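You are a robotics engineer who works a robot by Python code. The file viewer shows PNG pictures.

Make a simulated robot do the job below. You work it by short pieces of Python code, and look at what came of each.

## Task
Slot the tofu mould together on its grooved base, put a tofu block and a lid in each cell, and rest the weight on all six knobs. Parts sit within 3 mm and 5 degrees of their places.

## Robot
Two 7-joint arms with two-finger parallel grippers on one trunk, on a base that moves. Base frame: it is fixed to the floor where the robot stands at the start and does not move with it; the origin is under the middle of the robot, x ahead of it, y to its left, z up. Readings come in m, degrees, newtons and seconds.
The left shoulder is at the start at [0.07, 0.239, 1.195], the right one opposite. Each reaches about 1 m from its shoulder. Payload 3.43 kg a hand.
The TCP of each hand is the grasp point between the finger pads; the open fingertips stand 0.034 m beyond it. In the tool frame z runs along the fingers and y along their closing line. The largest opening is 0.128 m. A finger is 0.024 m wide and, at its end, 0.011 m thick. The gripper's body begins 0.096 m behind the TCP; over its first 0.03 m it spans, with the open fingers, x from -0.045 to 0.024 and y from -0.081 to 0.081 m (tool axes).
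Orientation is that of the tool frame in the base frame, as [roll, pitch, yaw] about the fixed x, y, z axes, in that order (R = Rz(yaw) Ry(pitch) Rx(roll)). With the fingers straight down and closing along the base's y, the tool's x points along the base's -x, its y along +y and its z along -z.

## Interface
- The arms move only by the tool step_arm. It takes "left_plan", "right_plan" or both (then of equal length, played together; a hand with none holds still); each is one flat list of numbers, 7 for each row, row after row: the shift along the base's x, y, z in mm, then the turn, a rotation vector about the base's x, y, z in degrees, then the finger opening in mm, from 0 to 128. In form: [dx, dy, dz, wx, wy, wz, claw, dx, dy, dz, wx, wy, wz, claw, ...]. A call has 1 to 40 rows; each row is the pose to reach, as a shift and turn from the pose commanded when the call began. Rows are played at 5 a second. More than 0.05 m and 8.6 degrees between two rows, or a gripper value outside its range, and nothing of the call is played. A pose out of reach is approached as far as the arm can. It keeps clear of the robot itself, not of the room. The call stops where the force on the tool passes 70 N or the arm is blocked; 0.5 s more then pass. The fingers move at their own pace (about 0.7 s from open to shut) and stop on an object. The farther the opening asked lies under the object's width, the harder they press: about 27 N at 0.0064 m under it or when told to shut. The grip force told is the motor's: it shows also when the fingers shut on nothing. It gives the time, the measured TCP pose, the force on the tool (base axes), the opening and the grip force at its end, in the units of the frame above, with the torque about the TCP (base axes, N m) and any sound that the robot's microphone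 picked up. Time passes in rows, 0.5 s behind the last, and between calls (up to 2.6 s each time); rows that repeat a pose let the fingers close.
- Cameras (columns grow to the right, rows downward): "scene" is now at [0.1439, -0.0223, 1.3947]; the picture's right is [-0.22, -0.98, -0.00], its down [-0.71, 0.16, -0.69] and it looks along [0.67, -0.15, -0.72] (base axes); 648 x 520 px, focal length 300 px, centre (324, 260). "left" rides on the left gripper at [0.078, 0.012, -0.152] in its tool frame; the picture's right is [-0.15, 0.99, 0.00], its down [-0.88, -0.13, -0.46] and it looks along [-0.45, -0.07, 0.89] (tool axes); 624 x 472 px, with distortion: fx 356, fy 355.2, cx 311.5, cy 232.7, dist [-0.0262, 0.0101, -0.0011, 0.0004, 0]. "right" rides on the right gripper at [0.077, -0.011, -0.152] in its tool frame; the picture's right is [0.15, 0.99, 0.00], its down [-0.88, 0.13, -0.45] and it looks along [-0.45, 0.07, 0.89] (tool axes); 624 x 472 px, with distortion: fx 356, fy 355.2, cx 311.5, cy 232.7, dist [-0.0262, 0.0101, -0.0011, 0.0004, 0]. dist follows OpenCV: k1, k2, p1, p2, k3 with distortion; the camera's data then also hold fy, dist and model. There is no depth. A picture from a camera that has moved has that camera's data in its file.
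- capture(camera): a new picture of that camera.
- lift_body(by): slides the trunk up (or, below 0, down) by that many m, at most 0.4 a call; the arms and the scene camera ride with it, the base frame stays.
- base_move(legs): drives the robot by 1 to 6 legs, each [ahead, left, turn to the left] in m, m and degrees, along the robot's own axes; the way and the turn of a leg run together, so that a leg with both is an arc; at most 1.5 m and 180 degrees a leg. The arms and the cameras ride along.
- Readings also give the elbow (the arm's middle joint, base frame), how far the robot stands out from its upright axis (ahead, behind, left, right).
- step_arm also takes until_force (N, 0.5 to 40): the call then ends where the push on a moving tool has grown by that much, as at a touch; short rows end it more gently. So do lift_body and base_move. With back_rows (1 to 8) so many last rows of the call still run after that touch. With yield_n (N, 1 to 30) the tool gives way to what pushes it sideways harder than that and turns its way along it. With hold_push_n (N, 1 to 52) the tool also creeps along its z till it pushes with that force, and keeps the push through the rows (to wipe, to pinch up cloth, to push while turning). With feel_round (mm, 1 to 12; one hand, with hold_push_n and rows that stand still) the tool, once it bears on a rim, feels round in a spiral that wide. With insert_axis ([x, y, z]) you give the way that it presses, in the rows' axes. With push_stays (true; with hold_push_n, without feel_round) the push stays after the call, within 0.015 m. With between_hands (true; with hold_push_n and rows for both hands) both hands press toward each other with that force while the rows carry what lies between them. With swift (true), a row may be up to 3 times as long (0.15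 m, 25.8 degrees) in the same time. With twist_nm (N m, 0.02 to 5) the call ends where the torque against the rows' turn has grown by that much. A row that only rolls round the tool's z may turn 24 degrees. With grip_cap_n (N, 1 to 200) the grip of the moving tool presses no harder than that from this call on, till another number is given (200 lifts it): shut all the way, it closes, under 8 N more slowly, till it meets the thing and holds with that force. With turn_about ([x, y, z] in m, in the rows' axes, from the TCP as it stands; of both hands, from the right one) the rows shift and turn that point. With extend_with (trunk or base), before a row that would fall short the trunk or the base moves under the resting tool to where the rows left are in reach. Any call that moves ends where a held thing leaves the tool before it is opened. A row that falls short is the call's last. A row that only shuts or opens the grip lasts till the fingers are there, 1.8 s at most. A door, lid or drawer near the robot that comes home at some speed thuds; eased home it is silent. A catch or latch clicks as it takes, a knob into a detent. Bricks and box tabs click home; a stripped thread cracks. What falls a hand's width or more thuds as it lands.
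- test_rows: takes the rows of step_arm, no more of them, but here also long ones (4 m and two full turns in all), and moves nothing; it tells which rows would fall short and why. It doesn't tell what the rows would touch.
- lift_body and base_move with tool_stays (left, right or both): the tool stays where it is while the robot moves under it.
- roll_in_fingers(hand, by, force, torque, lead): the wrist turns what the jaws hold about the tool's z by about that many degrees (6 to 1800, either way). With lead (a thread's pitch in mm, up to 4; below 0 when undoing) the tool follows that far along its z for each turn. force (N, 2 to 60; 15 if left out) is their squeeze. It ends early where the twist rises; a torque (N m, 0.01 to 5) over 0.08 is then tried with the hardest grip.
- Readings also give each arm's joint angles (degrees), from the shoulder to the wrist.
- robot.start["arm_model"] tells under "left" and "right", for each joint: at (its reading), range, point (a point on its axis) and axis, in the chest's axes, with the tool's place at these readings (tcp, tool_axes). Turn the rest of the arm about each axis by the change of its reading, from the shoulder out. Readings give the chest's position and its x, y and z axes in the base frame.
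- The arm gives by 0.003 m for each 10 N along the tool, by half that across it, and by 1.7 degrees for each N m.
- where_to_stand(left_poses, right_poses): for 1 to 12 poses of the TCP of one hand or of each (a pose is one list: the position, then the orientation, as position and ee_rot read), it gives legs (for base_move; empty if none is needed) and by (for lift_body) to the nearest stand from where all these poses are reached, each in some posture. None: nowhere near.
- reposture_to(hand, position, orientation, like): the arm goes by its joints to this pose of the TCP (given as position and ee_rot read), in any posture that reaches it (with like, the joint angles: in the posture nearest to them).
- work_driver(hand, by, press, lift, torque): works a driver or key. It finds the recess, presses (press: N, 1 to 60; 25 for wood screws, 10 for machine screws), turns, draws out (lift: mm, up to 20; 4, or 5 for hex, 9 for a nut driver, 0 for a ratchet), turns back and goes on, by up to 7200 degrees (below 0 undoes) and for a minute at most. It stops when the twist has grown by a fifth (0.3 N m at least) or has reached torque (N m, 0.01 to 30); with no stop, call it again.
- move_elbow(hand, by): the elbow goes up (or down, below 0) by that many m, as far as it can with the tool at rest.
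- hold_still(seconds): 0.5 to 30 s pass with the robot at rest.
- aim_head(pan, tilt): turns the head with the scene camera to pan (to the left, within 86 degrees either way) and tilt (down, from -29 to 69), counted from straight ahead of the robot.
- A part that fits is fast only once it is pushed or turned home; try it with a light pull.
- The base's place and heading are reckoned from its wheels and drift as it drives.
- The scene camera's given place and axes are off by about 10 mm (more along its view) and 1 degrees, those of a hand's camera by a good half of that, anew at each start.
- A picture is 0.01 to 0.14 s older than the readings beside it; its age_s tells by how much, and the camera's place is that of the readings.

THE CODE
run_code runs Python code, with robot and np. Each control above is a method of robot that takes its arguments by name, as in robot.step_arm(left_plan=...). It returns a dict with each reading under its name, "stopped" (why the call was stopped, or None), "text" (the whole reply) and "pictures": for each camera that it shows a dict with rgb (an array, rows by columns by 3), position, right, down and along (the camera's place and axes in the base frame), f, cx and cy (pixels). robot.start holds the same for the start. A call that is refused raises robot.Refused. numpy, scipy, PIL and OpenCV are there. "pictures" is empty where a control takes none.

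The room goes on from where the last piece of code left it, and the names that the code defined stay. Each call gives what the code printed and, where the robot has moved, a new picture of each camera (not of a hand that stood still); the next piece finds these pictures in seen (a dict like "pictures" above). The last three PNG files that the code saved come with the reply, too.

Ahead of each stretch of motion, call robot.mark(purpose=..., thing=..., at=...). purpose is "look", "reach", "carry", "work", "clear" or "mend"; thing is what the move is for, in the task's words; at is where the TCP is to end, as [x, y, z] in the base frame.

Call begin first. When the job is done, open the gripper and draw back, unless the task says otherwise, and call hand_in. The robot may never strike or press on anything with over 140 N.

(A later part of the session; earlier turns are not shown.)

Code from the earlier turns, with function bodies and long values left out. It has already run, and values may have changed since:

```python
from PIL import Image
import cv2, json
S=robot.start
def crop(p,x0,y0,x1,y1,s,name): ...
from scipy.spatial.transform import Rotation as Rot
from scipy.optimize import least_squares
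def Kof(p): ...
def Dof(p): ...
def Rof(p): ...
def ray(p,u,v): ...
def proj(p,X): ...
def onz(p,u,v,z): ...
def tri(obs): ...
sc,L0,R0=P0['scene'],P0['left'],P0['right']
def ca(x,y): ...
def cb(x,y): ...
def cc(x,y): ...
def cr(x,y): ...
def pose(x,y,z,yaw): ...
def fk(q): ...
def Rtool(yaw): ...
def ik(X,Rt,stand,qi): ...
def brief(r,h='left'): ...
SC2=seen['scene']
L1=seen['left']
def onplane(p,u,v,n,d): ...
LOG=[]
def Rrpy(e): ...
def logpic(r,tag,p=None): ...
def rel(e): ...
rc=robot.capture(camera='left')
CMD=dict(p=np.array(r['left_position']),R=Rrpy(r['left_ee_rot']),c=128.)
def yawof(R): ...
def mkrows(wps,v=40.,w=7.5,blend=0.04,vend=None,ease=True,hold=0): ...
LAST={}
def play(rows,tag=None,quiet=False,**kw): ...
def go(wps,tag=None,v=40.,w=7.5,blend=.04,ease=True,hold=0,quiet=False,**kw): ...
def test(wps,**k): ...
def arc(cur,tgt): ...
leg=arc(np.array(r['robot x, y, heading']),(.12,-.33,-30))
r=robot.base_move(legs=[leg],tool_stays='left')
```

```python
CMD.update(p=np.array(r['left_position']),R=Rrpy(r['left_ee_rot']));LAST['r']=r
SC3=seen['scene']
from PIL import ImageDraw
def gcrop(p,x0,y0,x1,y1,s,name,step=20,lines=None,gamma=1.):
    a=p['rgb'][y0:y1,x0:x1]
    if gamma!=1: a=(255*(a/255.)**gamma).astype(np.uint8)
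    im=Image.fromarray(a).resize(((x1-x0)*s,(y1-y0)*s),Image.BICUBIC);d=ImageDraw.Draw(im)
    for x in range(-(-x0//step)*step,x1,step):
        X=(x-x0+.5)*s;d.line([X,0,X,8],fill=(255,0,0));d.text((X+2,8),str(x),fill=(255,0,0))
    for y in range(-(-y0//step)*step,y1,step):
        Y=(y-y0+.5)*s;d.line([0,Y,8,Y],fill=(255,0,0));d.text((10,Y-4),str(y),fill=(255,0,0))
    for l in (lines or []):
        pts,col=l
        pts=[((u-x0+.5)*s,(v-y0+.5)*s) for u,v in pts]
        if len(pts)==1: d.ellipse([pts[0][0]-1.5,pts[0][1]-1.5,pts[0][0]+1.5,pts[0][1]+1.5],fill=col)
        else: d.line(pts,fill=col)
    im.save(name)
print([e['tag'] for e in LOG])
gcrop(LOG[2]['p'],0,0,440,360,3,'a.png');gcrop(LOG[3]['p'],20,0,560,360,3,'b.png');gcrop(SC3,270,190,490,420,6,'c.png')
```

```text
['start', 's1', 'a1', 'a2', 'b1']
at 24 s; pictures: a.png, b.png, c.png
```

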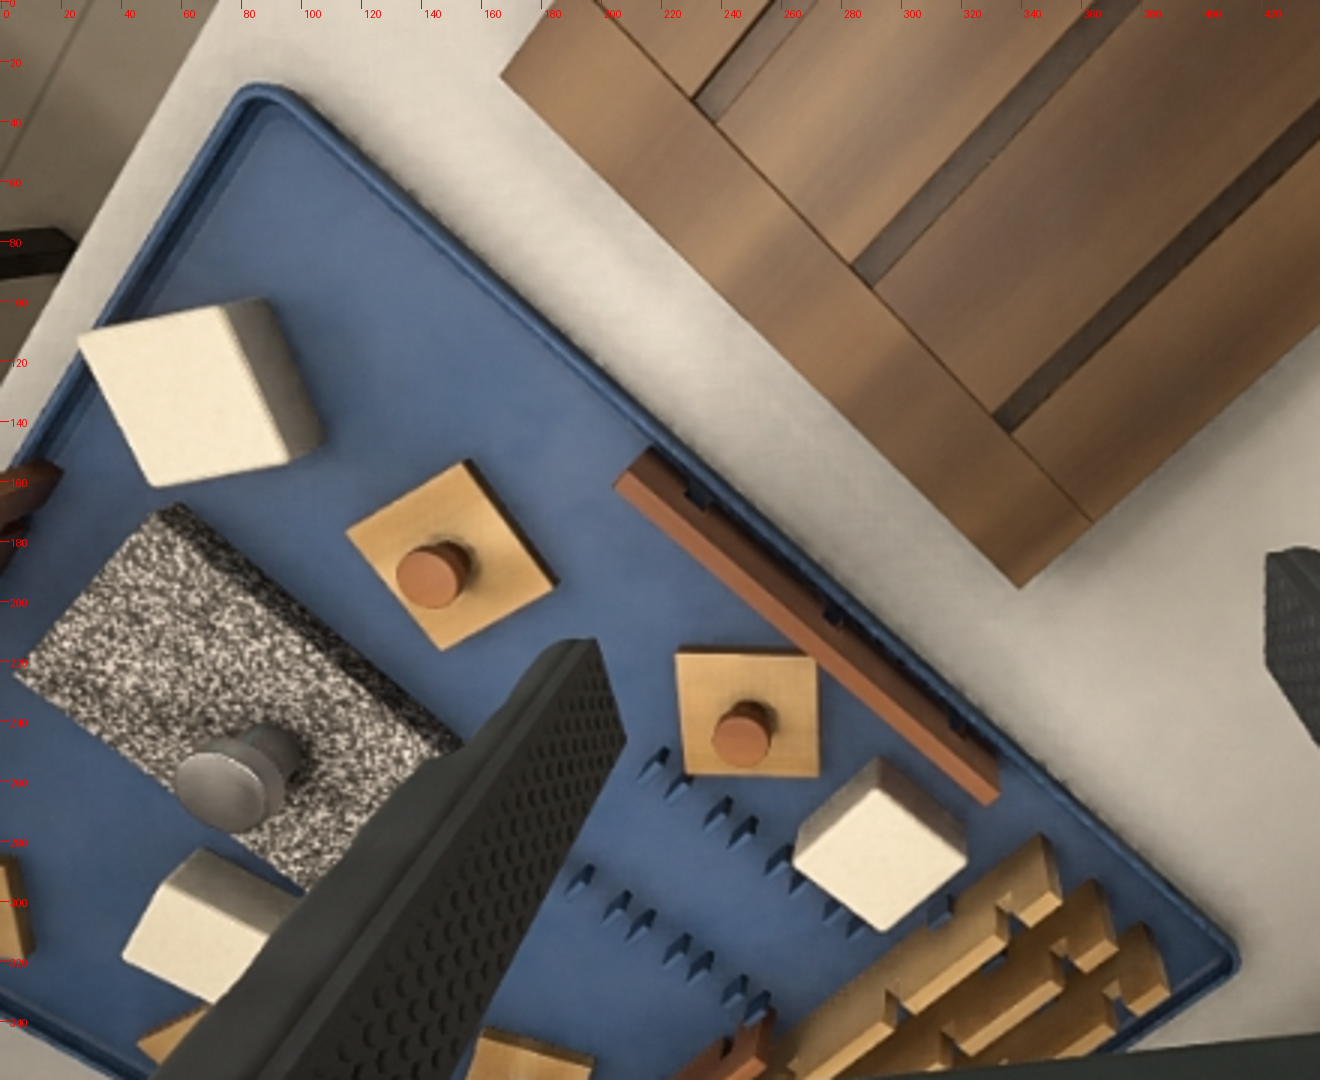

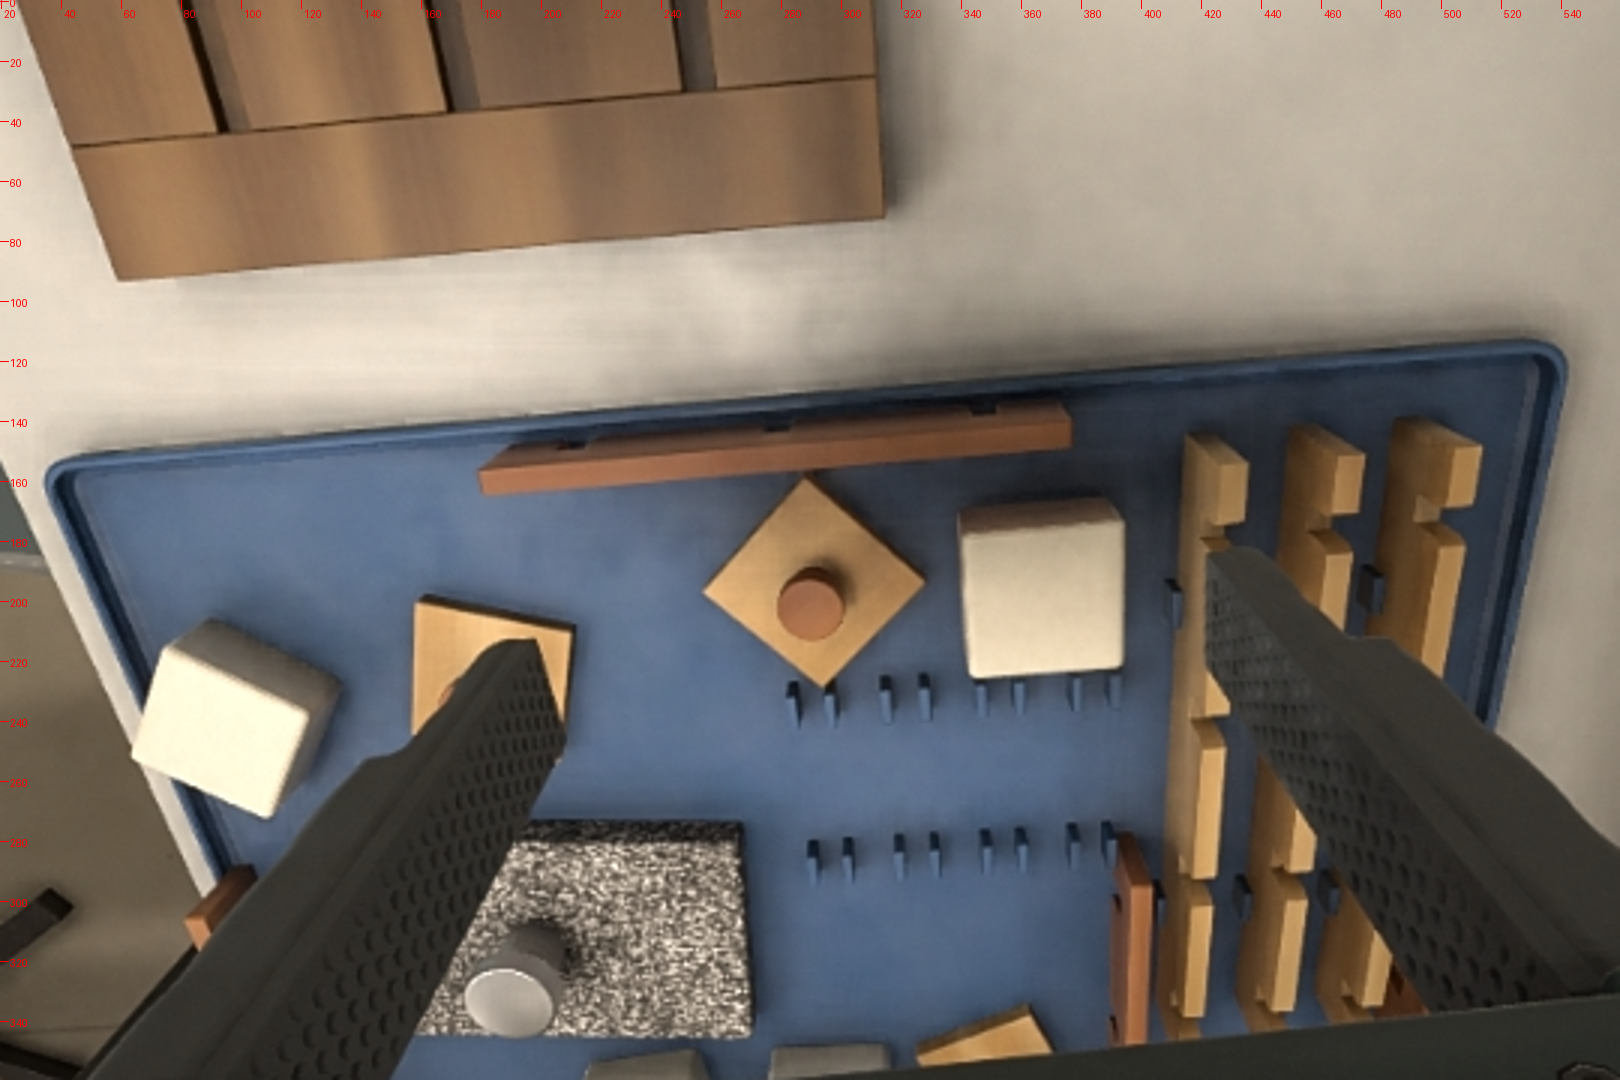

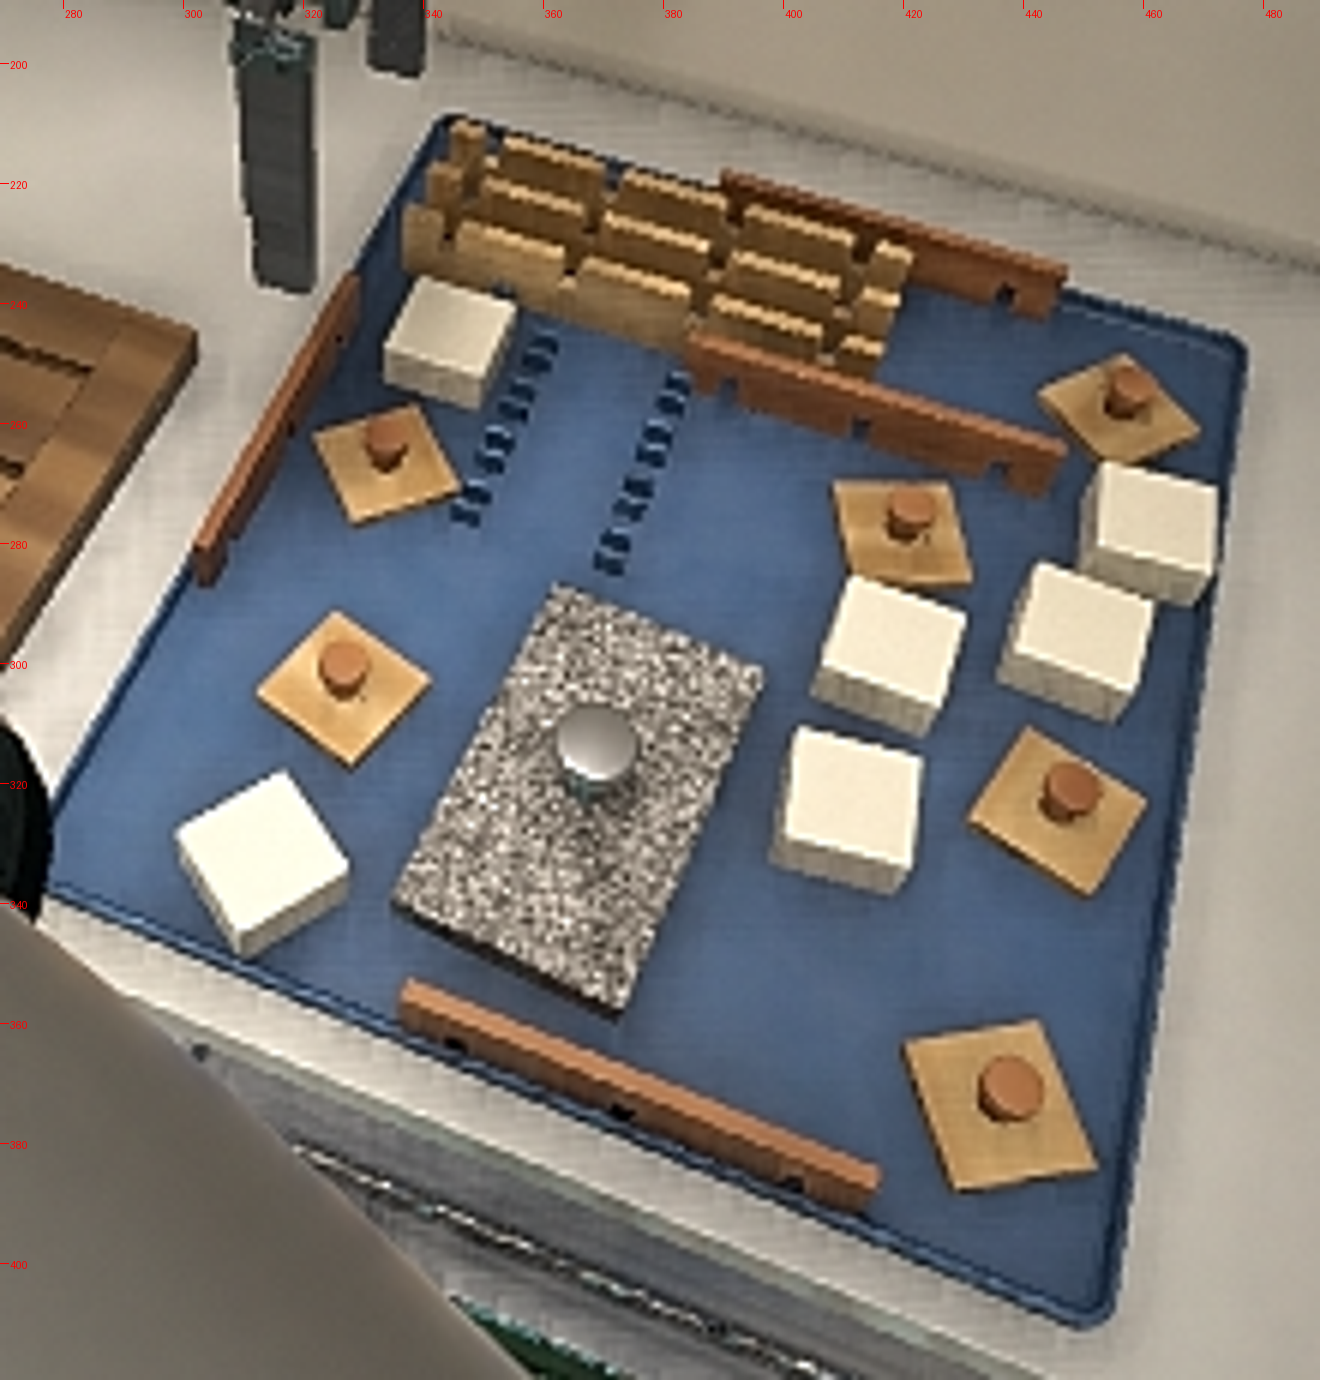

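```python
from scipy.ndimage import map_coordinates, gaussian_filter
def Rz(d):
    c,s=np.cos(np.radians(d)),np.sin(np.radians(d));return np.array([[c,-s,0],[s,c,0],[0,0,1.]])
def Ex(v): return cv2.Rodrigues(np.radians(np.array(v,float)))[0]
def rect(x0,x1,y0,y1,z): return [[(x0,y0,z),(x1,y0,z)],[(x1,y0,z),(x1,y1,z)],[(x1,y1,z),(x0,y1,z)],[(x0,y1,z),(x0,y0,z)]]
def circ(r,z,n=20):
    a=np.arange(n+1)*2*np.pi/n;R=r/np.cos(np.pi/n);return [[(R*np.cos(a[i]),R*np.sin(a[i]),z),(R*np.cos(a[i+1]),R*np.sin(a[i+1]),z)] for i in range(n)]
def vert(x0,x1,y0,y1,z0,z1): return [[(x,y,z0),(x,y,z1)] for x in (x0,x1) for y in (y0,y1)]
# local geometry: x along the length, origin at the bottom centre (base: at the top centre)
def geom(t,P):
    if t=='base':
        a,b=P['bL']/2,P['bW']/2;s=rect(-a,a,-b,b,0)
        for k in (-1,0,1): s+=rect(-P['gL']/2,P['gL']/2,k*P['pitch']-P['gW']/2,k*P['pitch']+P['gW']/2,0)
        return s,[(-a,a,-b,b,-20,-8)]
    if t=='cross':
        a,b,h=P['cL']/2,P['cT']/2,P['cH'];return rect(-a,a,-b,b,h)+vert(-a,a,-b,b,0,h),[(-a,a,-b,b,0,h)]
    if t=='long':
        a,b,h,w=P['lL']/2,P['lT']/2,P['lH'],P['sW']/2;c=np.array([-1.5,-.5,.5,1.5])*P['pitch2']
        xs=np.r_[-a,np.c_[c-w,c+w].ravel(),a].reshape(5,2);s=[];bx=[(-a,a,-b,b,0,h-P['sD'])]
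        for x0,x1 in xs: s+=rect(x0,x1,-b,b,h);bx.append((x0,x1,-b,b,0,h))
        return s+vert(-a,a,-b,b,0,h),bx
    if t=='lid':
        a=P['kS']/2;r=P['kR'];return rect(-a,a,-a,a,P['kT'])+circ(r,P['kH']),[(-a,a,-a,a,0,P['kT']),(-r,r,-r,r,0,P['kH']-.5)]
    if t=='tofu':
        a=P['tS']/2;return rect(-a,a,-a,a,P['tH']),[(-a,a,-a,a,0,P['tH'])]
    if t=='weight':
        a,b=P['wL']/2,P['wW']/2;r=P['wR'];return rect(-a,a,-b,b,P['wT'])+circ(r,P['wH']),[(-a,a,-b,b,0,P['wT']),(-r,r,-r,r,0,P['wH']-.5)]
OB={};PR={}
def addob(n,t,x,y,yaw,z='ztray'):
    OB[n]=dict(t=t,z=z);PR.update({n+'.x':x,n+'.y':y,n+'.a':yaw})
def obpose(n,P,e=None):
    o=OB[n];R=Rz(P[n+'.a']);t=np.array([P[n+'.x'],P[n+'.y'],P[o['z']]])
    if n+'.rx' in P: R=R@Ex([P[n+'.rx'],P[n+'.ry'],0])
    if o.get('held'):
        Rt,tt=toolpose(e,P);F=Rt@np.diag([1,-1,-1.]);return F@R,F@t+tt
    return R,t
def wsegs(n,P,e=None):
    s,_=geom(OB[n]['t'],P);R,t=obpose(n,P,e);return np.array(s,float)@R.T+t
def g3(P,k): return np.array([P.get(k+'0',0.),P.get(k+'1',0.),P.get(k+'2',0.)])
def campose(e,P):
    p=e['p'];c=e.get('cam','L')
    if 'Rg' not in e: e['Rg']=Rof(p)
    R=e['Rg'];C=np.array(p['position'])*1000+R@g3(P,c+'t')+g3(P,e['tag']+':t')
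    R=Ex(g3(P,e['tag']+':r'))@R@Ex(g3(P,c+'r'))
    f=e.get('f',2)
    if f!=2:
        F=Rz(P[f'F{f}a']);o=np.array([700,-100,0.]);C=F@(C-o)+o+[P[f'F{f}x'],P[f'F{f}y'],0];R=F@R
    return R,C
MR=Rot.from_euler('xyz',[-27.07,0.02,98.36],degrees=True).as_matrix();MT=np.array([77.6,11.5,-151.3])
def toolpose(e,P):
    R,C=campose(e,P);R0=R@Ex(g3(P,'Lr')).T;C0=C-R0@g3(P,'Lt');Rt=R0@MR.T;return Rt,C0-Rt@MT
def pj(e,P,X,RC=None):
    R,C=RC or campose(e,P);c=(np.atleast_2d(X)-C)@R
    return cv2.projectPoints(c,np.zeros(3),np.zeros(3),Kof(e['p']),Dof(e['p']))[0][:,0],c[:,2]
def und(e,uv): return cv2.undistortPoints(np.array(uv,float).reshape(-1,1,2),Kof(e['p']),Dof(e['p']))[:,0]
def hit(e,P,u,v,z):
    R,C=campose(e,P);d=R@np.r_[und(e,[u,v])[0],1];return C+d*(z-C[2])/d[2]
def occl(C,X,R,t,b,shr=.3):
    o=(C-t)@R;d=(X-t)@R-o;lo=np.array(b[0::2])+shr;hi=np.array(b[1::2])-shr
    with np.errstate(all='ignore'): t1=(lo-o)/d;t2=(hi-o)/d
    tn=np.minimum(t1,t2).max(1);tf=np.maximum(t1,t2).min(1);return (tn<tf)&(tn<1)&(tf>0)
def samples(e,P,names,occ=None,step=4):
    RC=campose(e,P);out=[];H,W=e['p']['rgb'].shape[:2]
    boxes=[(*obpose(n,P,e),b,.3) for n in (occ if occ is not None else names) for b in geom(OB[n]['t'],P)[1]]
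    if e.get('cam','L')=='L':
        Rt,tt=toolpose(e,P);h=e['w']*500
        for sg in (1,-1):
            for (xa,th,z0,z1) in ((14.5,14,0,37),(15.5,22,-100,8)):
                y=sorted([sg*(h-2),sg*(h+th)]);boxes.append((Rt,tt,(-xa,xa,y[0],y[1],z0,z1),0))
    for n in names:
        Sg=wsegs(n,P,e);X=[];I=[];D=[]
        uvs,dp=pj(e,P,Sg.reshape(-1,3),RC);uvs=uvs.reshape(-1,2,2);dp=dp.reshape(-1,2)
        for i,(a,b) in enumerate(Sg):
            if i in OB[n].get('skip',()): continue
            Lm=np.linalg.norm(b-a);dm=max(dp[i].mean(),60);Lp=Lm*e['p']['f']/dm
            if dp[i].min()>60 and np.abs(uvs[i]).max()<1000: Lp=np.linalg.norm(uvs[i,0]-uvs[i,1])
            ts=np.array([.5]) if Lp<8 else np.linspace(2.5/Lp,1-2.5/Lp,int(Lp/step)+1)
            X.append(a+np.outer(ts,b-a));I+=[i]*len(ts);D.append(np.tile((b-a)/Lm,(len(ts),1)))
        X=np.vstack(X);D=np.vstack(D);I=np.array(I);c=(X-RC[1])@RC[0]
        uv,dz=pj(e,P,X,RC);tg=pj(e,P,X+D*.2,RC)[0]-uv;tg/=np.linalg.norm(tg,axis=1)[:,None]+1e-12
        ok=(dz>30)&(np.hypot(c[:,0],c[:,1])<1.5*c[:,2])&(uv[:,0]>4)&(uv[:,0]<W-5)&(uv[:,1]>4)&(uv[:,1]<H-5)
        if e.get('cam','L')=='L': ok&=uv[:,1]<380-uv[:,0]*.098
        for R,t,b,sh in boxes: ok&=~occl(RC[1],X,R,t,b,sh)
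        out.append((n,I[ok],uv[ok],np.c_[-tg[ok,1],tg[ok,0]]))
    return out
def measure(e,P,names,rngpx,occ=None,thr=7,step=4):
    if 'img' not in e: e['img']=gaussian_filter(e['p']['rgb'].astype(float),(.6,.6,0))
    res=[];s=np.arange(-rngpx-.5,rngpx+.51,.25)
    for n,I,uv,nr in samples(e,P,names,occ,step):
        if not len(I): continue
        tg=np.c_[nr[:,1],-nr[:,0]];pr=0
        for k in (-1,0,1):
            pts=uv[:,None]+s[None,:,None]*nr[:,None]+k*tg[:,None]
            pr=pr+np.stack([map_coordinates(e['img'][...,c],[pts[...,1],pts[...,0]],order=1,mode='nearest') for c in range(3)],-1)/3
        g=np.linalg.norm(pr[:,4:]-pr[:,:-4],axis=-1);sm=s[2:-2];g=gaussian_filter(g,(0,1.2),mode='nearest')
        pk=np.zeros_like(g,bool);pk[:,1:-1]=(g[:,1:-1]>g[:,:-2])&(g[:,1:-1]>=g[:,2:])
        sc_=np.where(pk,np.sqrt(g)*np.exp(-.5*(sm/(rngpx*.8))**2),0);j=sc_.argmax(1);ii=np.arange(len(j))
        ok=(sc_[ii,j]>0)&(g[ii,j]>thr);j=np.clip(j,1,len(sm)-2)
        a,b,c=g[ii,j-1],g[ii,j],g[ii,j+1];off=sm[j]+.25*np.clip(.5*(a-c)/(a-2*b+c-1e-9),-1,1)
        m=uv+off[:,None]*nr
        if ok.sum(): res.append((n,I[ok],np.c_[und(e,m[ok]),np.ones(ok.sum())],m[ok]))
    return res
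def eres(e,P,M):
    R,C=campose(e,P);out=[]
    for n,I,m,_ in M:
        c=(wsegs(n,P,e)-C)@R;l=np.cross(c[:,0],c[:,1]);l/=np.hypot(l[:,0],l[:,1])[:,None]+1e-12
        out.append((l[I]*m).sum(1)*e['p']['f'])
    return np.concatenate(out) if out else np.zeros(0)
def fit(views,free,rngs=(5,3,2,1.5),pri=None,wt=.35,show=True,sd=False):
    """views: [(entry,names[,occluders])]; pri: {name:(mean,sigma)}"""
    pri=pri or {}
    for k in free: PR.setdefault(k,0.)
    for rg in rngs:
        Ms=[measure(v[0],PR,v[1],rg,v[2] if len(v)>2 else None) for v in views]
        fs=max(.35,rg/4)
        def f(x):
            P=dict(PR);P.update(zip(free,x));r_=np.concatenate([eres(v[0],P,M) for v,M in zip(views,Ms)])
            r_=np.sign(r_)*fs*np.sqrt(np.log1p((r_/fs)**2))/fs*wt
            return np.r_[r_,[(P[k]-m)/s for k,(m,s) in pri.items()]]
        x0=np.array([PR[k] for k in free],float)
        o=least_squares(lambda d:f(x0+d),np.zeros(len(free)),method='lm',max_nfev=12*(len(free)+1));PR.update(zip(free,map(float,x0+o.x)))
    if show:
        for v,M in zip(views,Ms):
            r_=eres(v[0],PR,M);print(v[0]['tag'],len(r_),'med',round(float(np.median(np.abs(r_))),2) if len(r_) else None,end='; ')
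        print()
    if sd:
        Cv=np.linalg.pinv(o.jac.T@o.jac);return dict(zip(free,np.sqrt(np.diag(Cv))))
def over(e,names,box,s,name,occ=None,gamma=1.):
    ls=[([tuple(q)],(0,255,0)) for n,I,uv,nr in samples(e,PR,names,occ,step=3) for q in uv]
    gcrop(e['p'],*box,s,name,lines=ls,gamma=gamma)
def pv(*ks): print({k:round(PR[k],2) for k in ks})
E={e['tag']:e for e in LOG}
E['start']['f']=0
for t in ('s1','a1','a2'):E[t]['f']=1
PR.update(F0x=0,F0y=0,F0a=0,F1x=0,F1y=0,F1a=0)
A1=lambda x,y:((x+.5)/3-.5,(y+.5)/3-.5);A2=lambda x,y:(20+(x+.5)/3-.5,(y+.5)/3-.5)
pa,pb=E['a1']['p'],E['a2']['p']
for nm,a,b in [('base nr',(501,75),(118,280)),('base fr',(1020,589),(885,217)),('gr mid',(852,263),(446,111)),('gr mid2',(874,289),(481,108)),('gr far',(991,412),(682,91)),('c top',(613,486),(481,494)),('c top2',(987,806),(1073,446)),('k2',(675,654),(703,592)),('k2b',(820,777),(926,581)),('k2c',(685,773),(824,688)),('k2 knob',(741,740),(811,610)),('t2',(968,858),(1124,522)),('t2b',(884,932),(1124,667)),('t2c',(792,852),(970,678)),('l1 top',(1061,903),(1248,461)),('l2 top',(1118,948),(1365,454)),('l3 top',(1170,990),(1482,446)),('l1 bot',(1040,833),(1184,435)),('wknob',(222,792),(509,1003))]:
    print(nm,tri([(pa,*A1(*a)),(pb,*A2(*b))]))
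```

```text
base nr (array([ 0.5575, -0.0682,  0.863 ]), [array([-1.9,  0.8]), array([ 0.4, -2.1])])
base fr (array([ 0.7811, -0.0838,  0.8664]), [array([-1.9,  0.6]), array([ 1. , -2.6])])
gr mid (array([ 0.6674, -0.0404,  0.8642]), [array([-2.4,  0.9]), array([ 0.6, -3.1])])
gr mid2 (array([ 0.6775, -0.0414,  0.8659]), [array([-2.2,  0.9]), array([ 0.6, -2.9])])
gr far (array([ 0.7315, -0.0453,  0.8633]), [array([-2.1,  0.7]), array([ 0.8, -2.8])])
c top (array([ 0.6527, -0.1404,  0.8847]), [array([-1.5,  0.7]), array([ 0.4, -1.7])])
c top2 (array([ 0.8261, -0.1505,  0.885 ]), [array([-1.6,  0.6]), array([ 0.9, -2.2])])
k2 (array([ 0.7052, -0.189 ,  0.8598]), [array([-1.1,  0.6]), array([ 0.4, -1.4])])
k2b (array([ 0.7789, -0.1947,  0.8611]), [array([-1.3,  0.7]), array([ 0.5, -1.7])])
k2c (array([ 0.7387, -0.2308,  0.8574]), [array([-1.1,  0.7]), array([ 0.4, -1.4])])
k2 knob (array([ 0.742 , -0.1931,  0.8772]), [array([-1.4,  0.8]), array([ 0.5, -1.9])])
t2 (array([ 0.8416, -0.1782,  0.8753]), [array([-1.8,  0.8]), array([ 0.9, -2.4])])
t2b (array([ 0.8385, -0.2251,  0.8803]), [array([-1.4,  0.9]), array([ 0.6, -2. ])])
t2c (array([ 0.7897, -0.2264,  0.8698]), [array([-2.1,  1.3]), array([ 0.7, -2.8])])
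l1 top (array([ 0.8727, -0.1593,  0.8949]), [array([-1.2,  0.4]), array([ 0.8, -1.7])])
l2 top (array([ 0.9063, -0.1619,  0.8927]), [array([-1.7,  0.6]), array([ 1.3, -2.4])])
l3 top (array([ 0.9412, -0.1653,  0.8886]), [array([-1.9,  0.5]), array([ 1.6, -2.6])])
l1 bot (array([ 0.8651, -0.1592,  0.8555]), [array([-1.8,  0.7]), array([ 1.1, -2.5])])
wknob (array([ 0.6107, -0.3201,  0.9006]), [array([-0.8,  0.6]), array([ 0.2, -0.9])])
at 24 s; pictures: none, as the robot has not moved
```

```python
E['sc0']=dict(tag='sc0',p=sc,cam='S',f=0);E['sc3']=dict(tag='sc3',p=SC3,cam='S',f=2);E['sc2']=dict(tag='sc2',p=SC2,cam='S',f=1)
gcrop(LOG[4]['p'],20,0,560,360,3,'a.png');gcrop(LOG[1]['p'],0,0,540,340,3,'b.png')
```

```text
at 24 s; pictures: a.png, b.png
```

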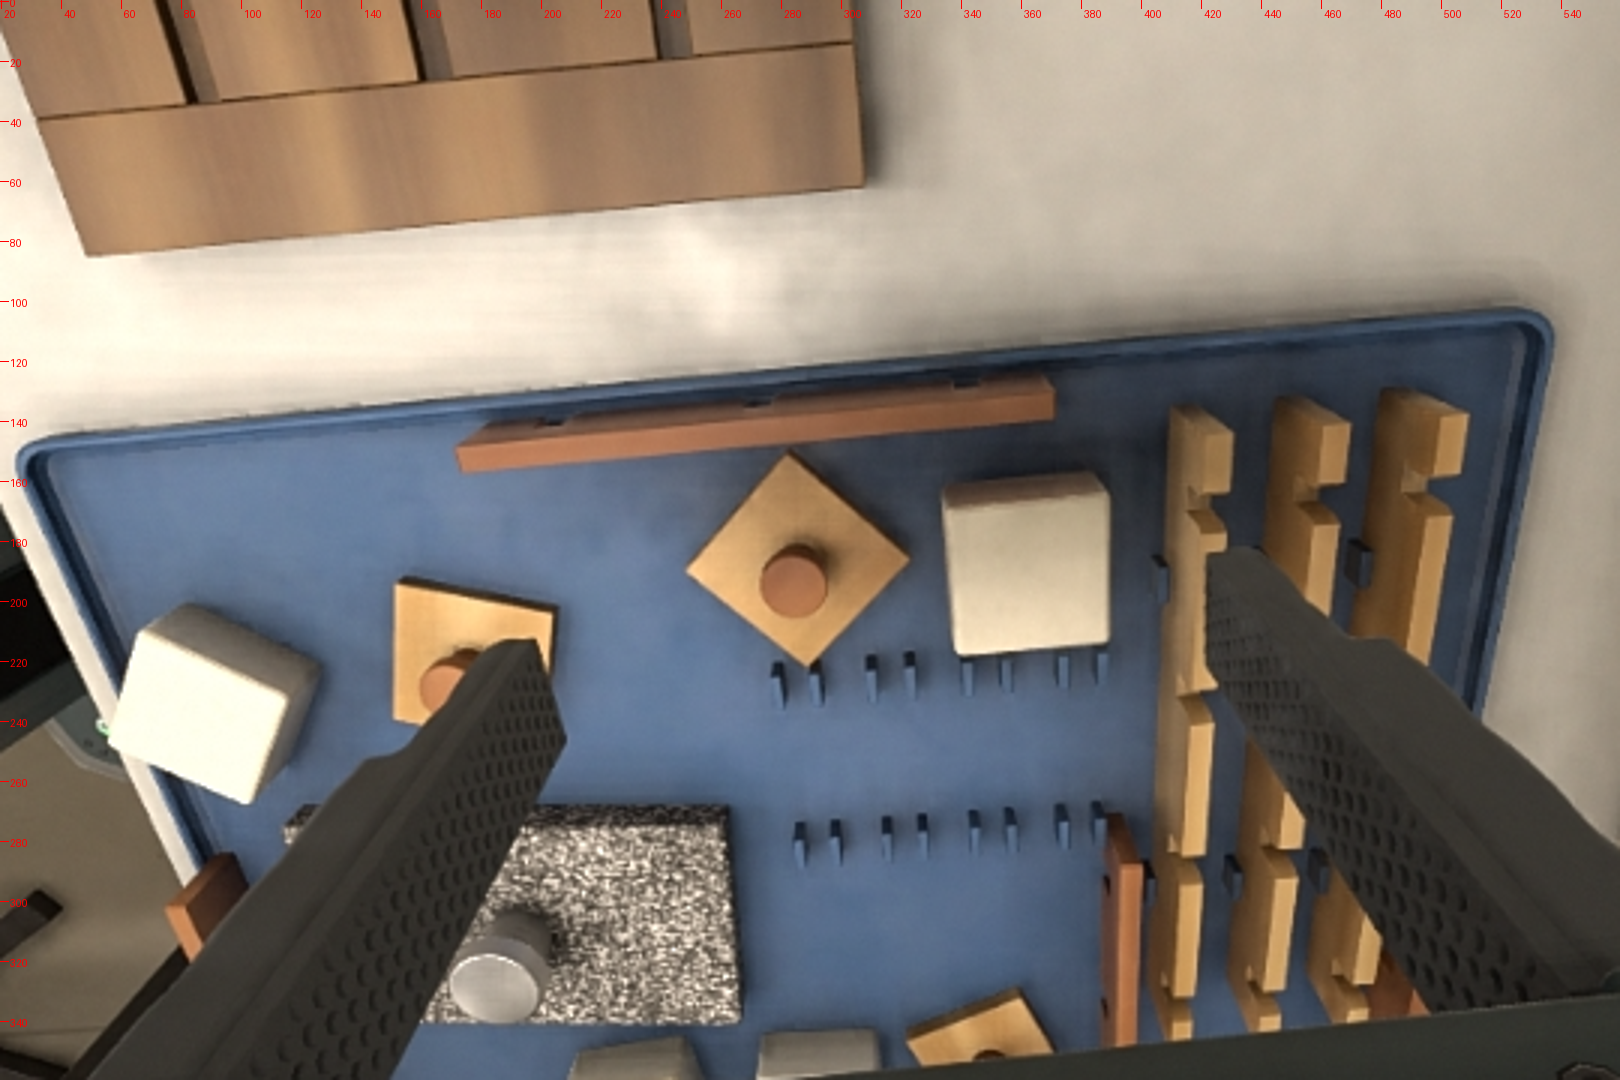

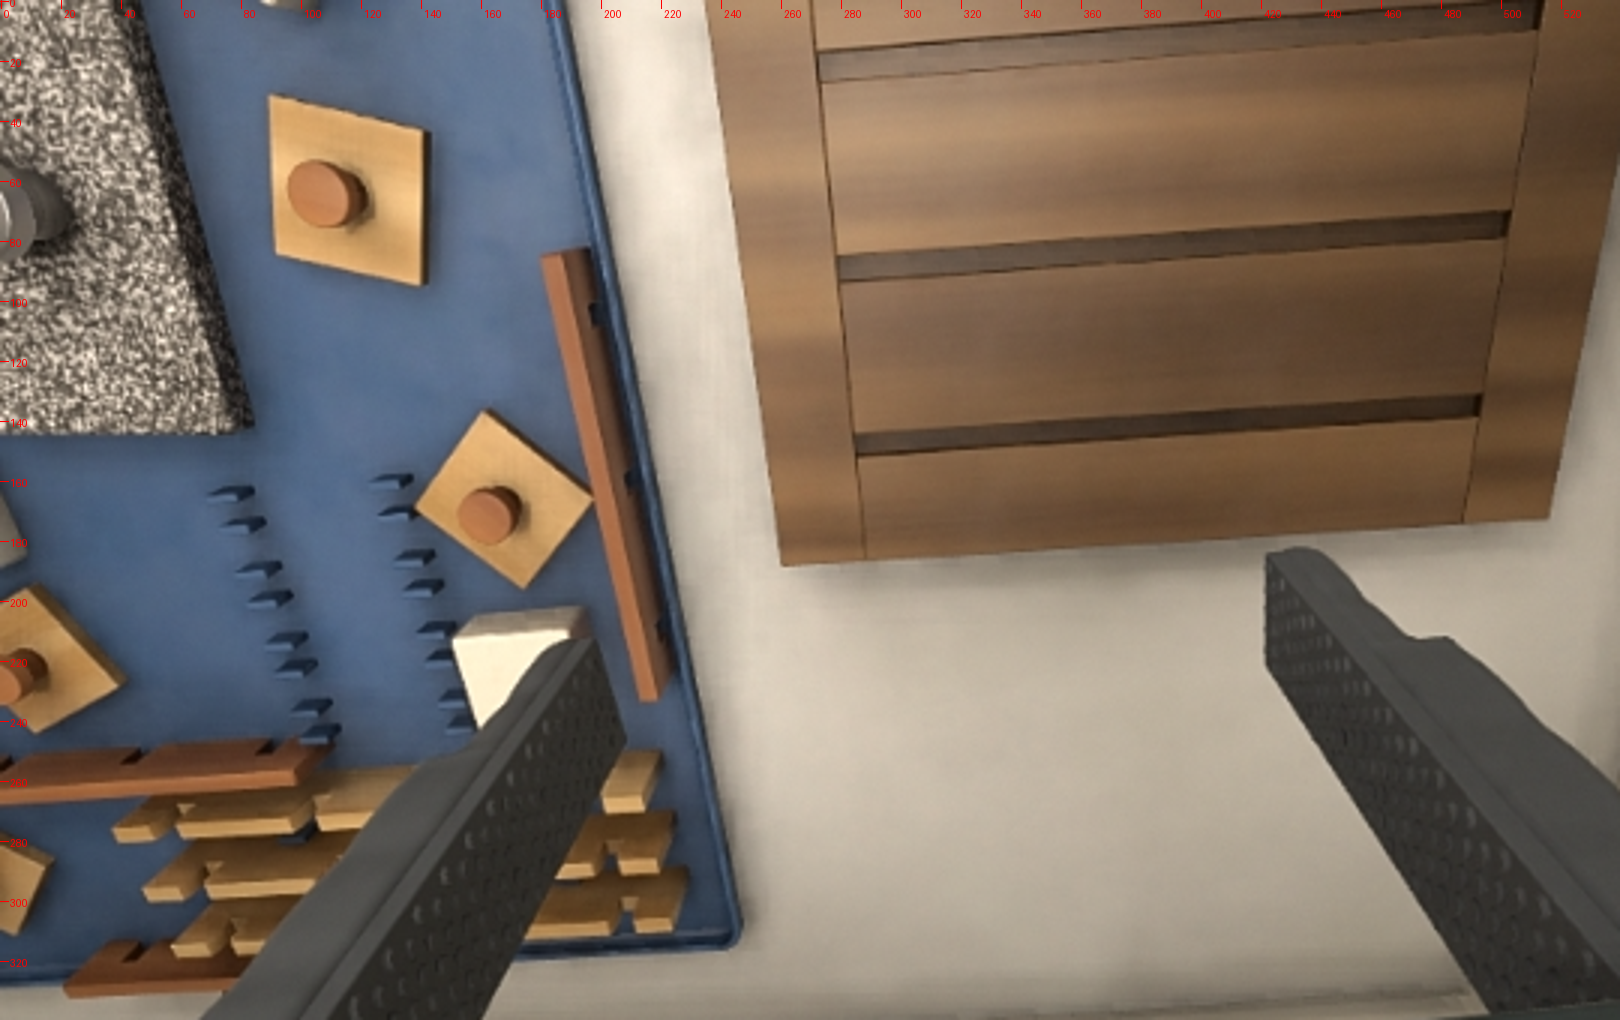

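```python
C3=lambda x,y:(270+(x+.5)/6-.5,190+(y+.5)/6-.5)
cB=lambda x,y:(230+(x+.5)/4-.5,(y+.5)/4-.5)
PTS={
'b_nr':('zb',dict(a1=A1(501,75),a2=A2(118,280),b1=A2(87,256),sc0=cc(1023,540))),
'b_fr':('zb',dict(a1=A1(1020,589),a2=A2(885,217),b1=A2(864,186),s1=A1(781,566),start=cB(155,750),sc0=cc(975,147),sc3=C3(195,330))),
'b_fl':('zb',dict(s1=A1(1549,518),start=cB(1179,675),sc0=cc(243,217))),
'b_nl':('zb',dict(sc0=cc(114,648))),
'g2a':('zb',dict(a1=A1(852,263),a2=A2(446,111),b1=A2(417,81),s1=A1(837,257),start=cB(228,337))),
'g2b':('zb',dict(a1=A1(874,289),a2=A2(481,108),b1=A2(453,78),s1=A1(840,282),start=cB(232,372))),
'g3a':('zb',dict(a1=A1(991,412),a2=A2(682,91),b1=A2(657,60),s1=A1(854,434),start=cB(251,573))),
'g3b':('zb',dict(a1=A1(1011,434),a2=A2(717,88),b1=A2(692,57),s1=A1(856,456),start=cB(253,603))),
'g1a':('zb',dict(a1=A1(692,98),a2=A2(218,131),b1=A2(186,104),s1=A1(817,52),start=cB(201,63))),
'g2c':('zb',dict(s1=A1(1511,210),start=cB(1129,264))),'g2d':('zb',dict(s1=A1(1507,236),start=cB(1124,301))),
'c_a':('zc',dict(a1=A1(613,486),a2=A2(481,494),b1=A2(461,471),s1=A1(541,258),start=cb(753,342),sc3=C3(210,548))),
'c_b':('zc',dict(a1=A1(987,806),a2=A2(1073,446),b1=A2(1055,418),s1=A1(639,701),start=cb(888,933),sc3=C3(359,280))),
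'c_c':('zc',dict(a2=A2(479,471),b1=A2(457,447),s1=A1(563,256),a1=A1(627,470))),
'k2a':('zk',dict(a1=A1(675,654),a2=A2(703,592),b1=A2(685,571),s1=A1(485,411),start=cb(676,548),sc3=C3(355,522))),
'k2b':('zk',dict(a1=A1(820,777),a2=A2(926,581),b1=A2(910,559),s1=A1(524,589),start=cb(728,786),sc3=C3(417,405))),
'k2c':('zk',dict(a1=A1(685,773),a2=A2(824,688),b1=A2(808,667),s1=A1(414,508),start=cb(583,678),sc3=C3(460,485))),
'k1a':('zk',dict(a1=A1(345,532),s1=A1(269,95),start=cb(387,128),b1=A2(393,718),sc3=C3(350,768))),
'k1b':('zk',dict(a1=A1(441,650),s1=A1(275,253),start=cb(397,338),sc3=C3(430,677))),
'k2k':('zn',dict(a1=A1(741,740),a2=A2(811,610),b1=A2(793,587),s1=A1(486,517),start=cb(680,686),sc3=C3(387,433),sc0=ca(277,446))),
'k1k':('zn',dict(a1=A1(428,581),s1=A1(319,194),start=cb(457,260),sc3=C3(344,664),sc0=ca(404,630))),
'k3k':('zn',dict(sc3=C3(1013,1086),sc0=ca(1178,667))),'k4k':('zn',dict(sc3=C3(1074,786),sc0=ca(1022,455))),'k5k':('zn',dict(sc3=C3(912,507),sc0=ca(737,324),s1=A1(3,680))),'k6k':('zn',dict(sc3=C3(1132,385),sc0=ca(808,185))),
'l1a':('zl',dict(a1=A1(1061,903),a2=A2(1248,461),b1=A2(1233,431),s1=A1(646,811))),
'l2a':('zl',dict(a1=A1(1118,948),a2=A2(1365,454),b1=A2(1351,422),s1=A1(663,874))),
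'l3a':('zl',dict(a1=A1(1170,990),a2=A2(1482,446),b1=A2(1469,412),s1=A1(676,932))),
'l1b':('zl',dict(s1=A1(116,842),start=cb(190,1128),sc3=C3(882,340))),
'l2b':('zl',dict(s1=A1(146,901),start=cb(229,1206),sc3=C3(899,294))),
'l3b':('zl',dict(s1=A1(175,957),start=cb(267,1279),sc3=C3(913,250))),
'l1z':('zt',dict(a1=A1(1040,833),a2=A2(1184,435),b1=A2(1169,407),s1=A1(662,752))),
'wk':('zw',dict(a1=A1(222,792),a2=A2(509,1003),b1=A2(495,988),sc3=C3(597,744),sc0=ca(688,568))),
}
Z=dict(zb=864,zc=885,zk=858,zn=876,zl=893,zt=850,zw=900)
Q=dict(PR);Q.update(Z);pri={}
for n,(z,o) in PTS.items():
    t=list(o)[0];X=hit(E[t],Q,*o[t],Z[z]);Q[n+'x'],Q[n+'y']=X[:2]
for c,st,sr in (('L',4,.5),('S',9,1)):
    for i in range(3): pri[f'{c}t{i}']=(0,st);pri[f'{c}r{i}']=(0,sr)
for f in (0,1): pri.update({f'F{f}x':(0,15),f'F{f}y':(0,15),f'F{f}a':(0,1.5)})
for t in ('start','s1','a1','a2','b1','sc0','sc3'):
    for i in range(3): pri[f'{t}:t{i}']=(0,.7);pri[f'{t}:r{i}']=(0,.08)
free=list(pri)+list(Z)+[n+c for n in PTS for c in 'xy']
def f(x,show=False):
    P=dict(Q);P.update(zip(free,x));r_=[];RC={t:campose(e,P) for t,e in E.items()}
    for n,(z,o) in PTS.items():
        for t,uv in o.items():
            d=pj(E[t],P,[P[n+'x'],P[n+'y'],P[z]],RC[t])[0][0]-uv;r_+=list(d/.4)
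            if show and np.abs(d).max()>.9: print(n,t,d)
    return np.r_[r_,[(P[k]-m)/s for k,(m,s) in pri.items()]]
o=least_squares(f,[Q.get(k,0.) for k in free],loss='soft_l1',max_nfev=30);Q.update(zip(free,o.x));f(o.x,True)
sdv=dict(zip(free,np.sqrt(np.diag(np.linalg.inv(o.jac.T@o.jac)))))
print({k:(round(Q[k],2),round(sdv[k],2)) for k in list(pri)+list(Z)})
print({n:(round(Q[n+'x'],1),round(Q[n+'y'],1)) for n in PTS})
```

```text
c_b s1 [0.9084 0.1457]
l1a a1 [ 1.0397 -0.2035]
l2a s1 [-0.9455 -0.3167]
l3a a1 [0.3325 0.9791]
{'Lt0': (np.float64(-0.11), np.float64(1.29)), 'Lr0': (np.float64(-0.23), np.float64(0.15)), 'Lt1': (np.float64(-4.52), np.float64(4.02)), 'Lr1': (np.float64(0.0), np.float64(0.21)), 'Lt2': (np.float64(-9.56), np.float64(7.97)), 'Lr2': (np.float64(-0.01), np.float64(0.35)), 'St0': (np.float64(-0.27), np.float64(4.26)), 'Sr0': (np.float64(0.29), np.float64(0.25)), 'St1': (np.float64(7.01), np.float64(6.72)), 'Sr1': (np.float64(0.36), np.float64(0.31)), 'St2': (np.float64(8.53), np.float64(7.8)), 'Sr2': (np.float64(0.27), np.float64(0.31)), 'F0x': (np.float64(0.14), np.float64(1.35)), 'F0y': (np.float64(-2.15), np.float64(1.27)), 'F0a': (np.float64(0.41), np.float64(0.12)), 'F1x': (np.float64(0.49), np.float64(1.07)), 'F1y': (np.float64(-2.52), np.float64(1.05)), 'F1a': (np.float64(0.33), np.float64(0.11)), 'start:t0': (np.float64(0.17), np.float64(0.71)), 'start:r0': (np.float64(0.0), np.float64(0.07)), 'start:t1': (np.float64(0.0), np.float64(0.68)), 'start:r1': (np.float64(-0.02), np.float64(0.08)), 'start:t2': (np.float64(-0.18), np.float64(0.53)), 'start:r2': (np.float64(-0.01), np.float64(0.08)), 's1:t0': (np.float64(-0.0), np.float64(0.64)), 's1:r0': (np.float64(-0.07), np.float64(0.08)), 's1:t1': (np.float64(-0.39), np.float64(0.73)), 's1:r1':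 (np.float64(0.04), np.float64(0.08)), 's1:t2': (np.float64(0.3), np.float64(0.54)), 's1:r2': (np.float64(-0.07), np.float64(0.08)), 'a1:t0': (np.float64(0.22), np.float64(0.64)), 'a1:r0': (np.float64(0.01), np.float64(0.07)), 'a1:t1': (np.float64(-0.01), np.float64(0.57)), 'a1:r1': (np.float64(-0.12), np.float64(0.11)), 'a1:t2': (np.float64(-0.25), np.float64(0.51)), 'a1:r2': (np.float64(0.01), np.float64(0.06)), 'a2:t0': (np.float64(-0.23), np.float64(0.7)), 'a2:r0': (np.float64(0.04), np.float64(0.08)), 'a2:t1': (np.float64(0.39), np.float64(0.74)), 'a2:r1': (np.float64(0.01), np.float64(0.07)), 'a2:t2': (np.float64(0.47), np.float64(0.54)), 'a2:r2': (np.float64(0.04), np.float64(0.07)), 'b1:t0': (np.float64(0.15), np.float64(0.7)), 'b1:r0': (np.float64(-0.01), np.float64(0.07)), 'b1:t1': (np.float64(0.1), np.float64(0.69)), 'b1:r1': (np.float64(-0.01), np.float64(0.07)), 'b1:t2': (np.float64(-0.19), np.float64(0.52)), 'b1:r2': (np.float64(0.02), np.float64(0.08)), 'sc0:t0': (np.float64(-0.18), np.float64(0.71)), 'sc0:r0': (np.float64(-0.01), np.float64(0.07)), 'sc0:t1': (np.float64(-0.01), np.float64(0.68)), 'sc0:r1': (np.float64(0.01), np.float64(0.07)), 'sc0:t2': (np.float64(0.02), np.float64(0.67)), 'sc0:r2': (np.float64(0.01), np.float64(0.07)), 'sc3:t0': (np.float64(0.12), np.float64(0.69)), 'sc3:r0': (np.float64(0.01), np.float64(0.08)), 'sc3:t1': (np.float64(0.1), np.float64(0.69)), 'sc3:r1': (np.float64(-0.0), np.float64(0.07)), 'sc3:t2': (np.float64(-0.1), np.float64(0.68)), 'sc3:r2': (np.float64(-0.01), np.float64(0.07)), 'zb': (np.float64(865.38), np.float64(9.21)), 'zc': (np.float64(883.18), np.float64(9.21)), 'zk': (np.float64(857.43), np.float64(9.31)), 'zn': (np.float64(875.98), np.float64(9.27)), 'zl': (np.float64(895.07), np.float64(9.34)), 'zt': (np.float64(855.78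), np.float64(9.68)), 'zw': (np.float64(898.91), np.float64(9.21))}
{'b_nr': (np.float64(553.9), np.float64(-65.5)), 'b_fr': (np.float64(781.1), np.float64(-80.5)), 'b_fl': (np.float64(801.1), np.float64(236.5)), 'b_nl': (np.float64(574.7), np.float64(250.2)), 'g2a': (np.float64(664.9), np.float64(-37.1)), 'g2b': (np.float64(674.6), np.float64(-37.8)), 'g3a': (np.float64(730.4), np.float64(-41.7)), 'g3b': (np.float64(739.8), np.float64(-42.4)), 'g1a': (np.float64(599.8), np.float64(-32.9)), 'g2c': (np.float64(680.6), np.float64(208.0)), 'g2d': (np.float64(689.6), np.float64(207.6)), 'c_a': (np.float64(650.1), np.float64(-139.5)), 'c_b': (np.float64(827.7), np.float64(-149.0)), 'c_c': (np.float64(650.9), np.float64(-132.1)), 'k2a': (np.float64(703.8), np.float64(-188.9)), 'k2b': (np.float64(779.8), np.float64(-195.5)), 'k2c': (np.float64(738.7), np.float64(-230.6)), 'k1a': (np.float64(585.5), np.float64(-229.7)), 'k1b': (np.float64(635.7), np.float64(-248.5)), 'k2k': (np.float64(741.6), np.float64(-192.8)), 'k1k': (np.float64(619.7), np.float64(-214.4)), 'k3k': (np.float64(535.5), np.float64(-503.7)), 'k4k': (np.float64(666.6), np.float64(-512.5)), 'k5k': (np.float64(784.9), np.float64(-429.1)), 'k6k': (np.float64(892.5), np.float64(-518.2)), 'l1a': (np.float64(875.7), np.float64(-156.7)), 'l2a': (np.float64(908.9), np.float64(-158.7)), 'l3a': (np.float64(942.0), np.float64(-160.5)), 'l1b': (np.float64(861.8), np.float64(-400.3)), 'l2b': (np.float64(895.0), np.float64(-402.6)), 'l3b': (np.float64(928.4), np.float64(-404.4)), 'l1z': (np.float64(867.4), np.float64(-157.0)), 'wk': (np.float64(607.2), np.float64(-325.1))}
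at 24 s; pictures: none, as the robot has not moved
```

```python
FING=[((12,-63.8,34),A1(596,640)),((-12,-63.8,34),A1(626,739)),((12,63.8,34),A1(1266,552)),((-12,63.8,34),A1(1266,664))]
def fres(P):
    R=MR@Ex(g3(P,'Lr'));C=MT+MR@g3(P,'Lt');e=E['b1']
    return np.array([pj(e,P,np.array(X,float),(R,C))[0][0]-uv for X,uv in FING])
print(fres({}),fres(Q))
o=least_squares(lambda x:np.r_[f(x),fres(dict(zip(free,x))).ravel()/1.],[Q[k] for k in free],loss='soft_l1',max_nfev=30);Q.update(zip(free,map(float,o.x)))
print(fres(Q));print({k:round(Q[k],2) for k in list(pri)[:18]+list(Z)})
print({n:(round(Q[n+'x'],1),round(Q[n+'y'],1)) for n in PTS})
gcrop(E['b1']['p'],150,170,480,300,5,'a.png',gamma=.6)
```

```text
[[ -2.5176 -10.123 ]
 [ -0.7339  -5.9726]
 [  3.5927 -12.7761]
 [  3.6809  -9.7043]] [[ 2.9036 -2.53  ]
 [ 3.9577 -0.4247]
 [-1.5257 -3.2715]
 [-1.2432 -2.5419]]
[[ 0.0319 -0.3358]
 [ 1.2954  2.3148]
 [-0.2124 -0.8271]
 [-0.1222  0.4896]]
{'Lt0': 0.2, 'Lr0': -0.18, 'Lt1': -6.06, 'Lr1': 0.05, 'Lt2': -5.75, 'Lr2': -0.19, 'St0': 1.8, 'Sr0': 0.32, 'St1': 11.47, 'Sr1': 0.26, 'St2': 9.26, 'Sr2': 0.14, 'F0x': -0.95, 'F0y': -2.58, 'F0a': 0.41, 'F1x': -0.44, 'F1y': -2.79, 'F1a': 0.33, 'zb': 859.43, 'zc': 877.22, 'zk': 851.29, 'zn': 870.0, 'zl': 888.92, 'zt': 849.38, 'zw': 892.95}
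{'b_nr': (552.4, -66.5), 'b_fr': (780.8, -80.9), 'b_fl': (799.7, 237.5), 'b_nl': (571.9, 250.8), 'g2a': (663.9, -37.5), 'g2b': (673.6, -38.3), 'g3a': (729.7, -42.0), 'g3b': (739.2, -42.6), 'g1a': (598.4, -33.5), 'g2c': (678.9, 208.7), 'g2d': (687.9, 208.3), 'c_a': (649.4, -140.6), 'c_b': (827.9, -149.5), 'c_c': (650.1, -133.1), 'k2a': (703.4, -190.1), 'k2b': (779.9, -196.5), 'k2c': (738.7, -231.8), 'k1a': (584.6, -231.5), 'k1b': (635.2, -250.2), 'k2k': (741.5, -193.9), 'k1k': (619.0, -216.0), 'k3k': (535.2, -506.8), 'k4k': (667.0, -515.4), 'k5k': (785.7, -431.2), 'k6k': (894.1, -520.5), 'l1a': (876.2, -157.1), 'l2a': (909.6, -159.0), 'l3a': (942.9, -160.8), 'l1b': (863.0, -402.2), 'l2b': (896.5, -404.4), 'l3b': (930.0, -406.1), 'l1z': (867.8, -157.5), 'wk': (606.9, -327.3)}
at 24 s; pictures: a.png
```

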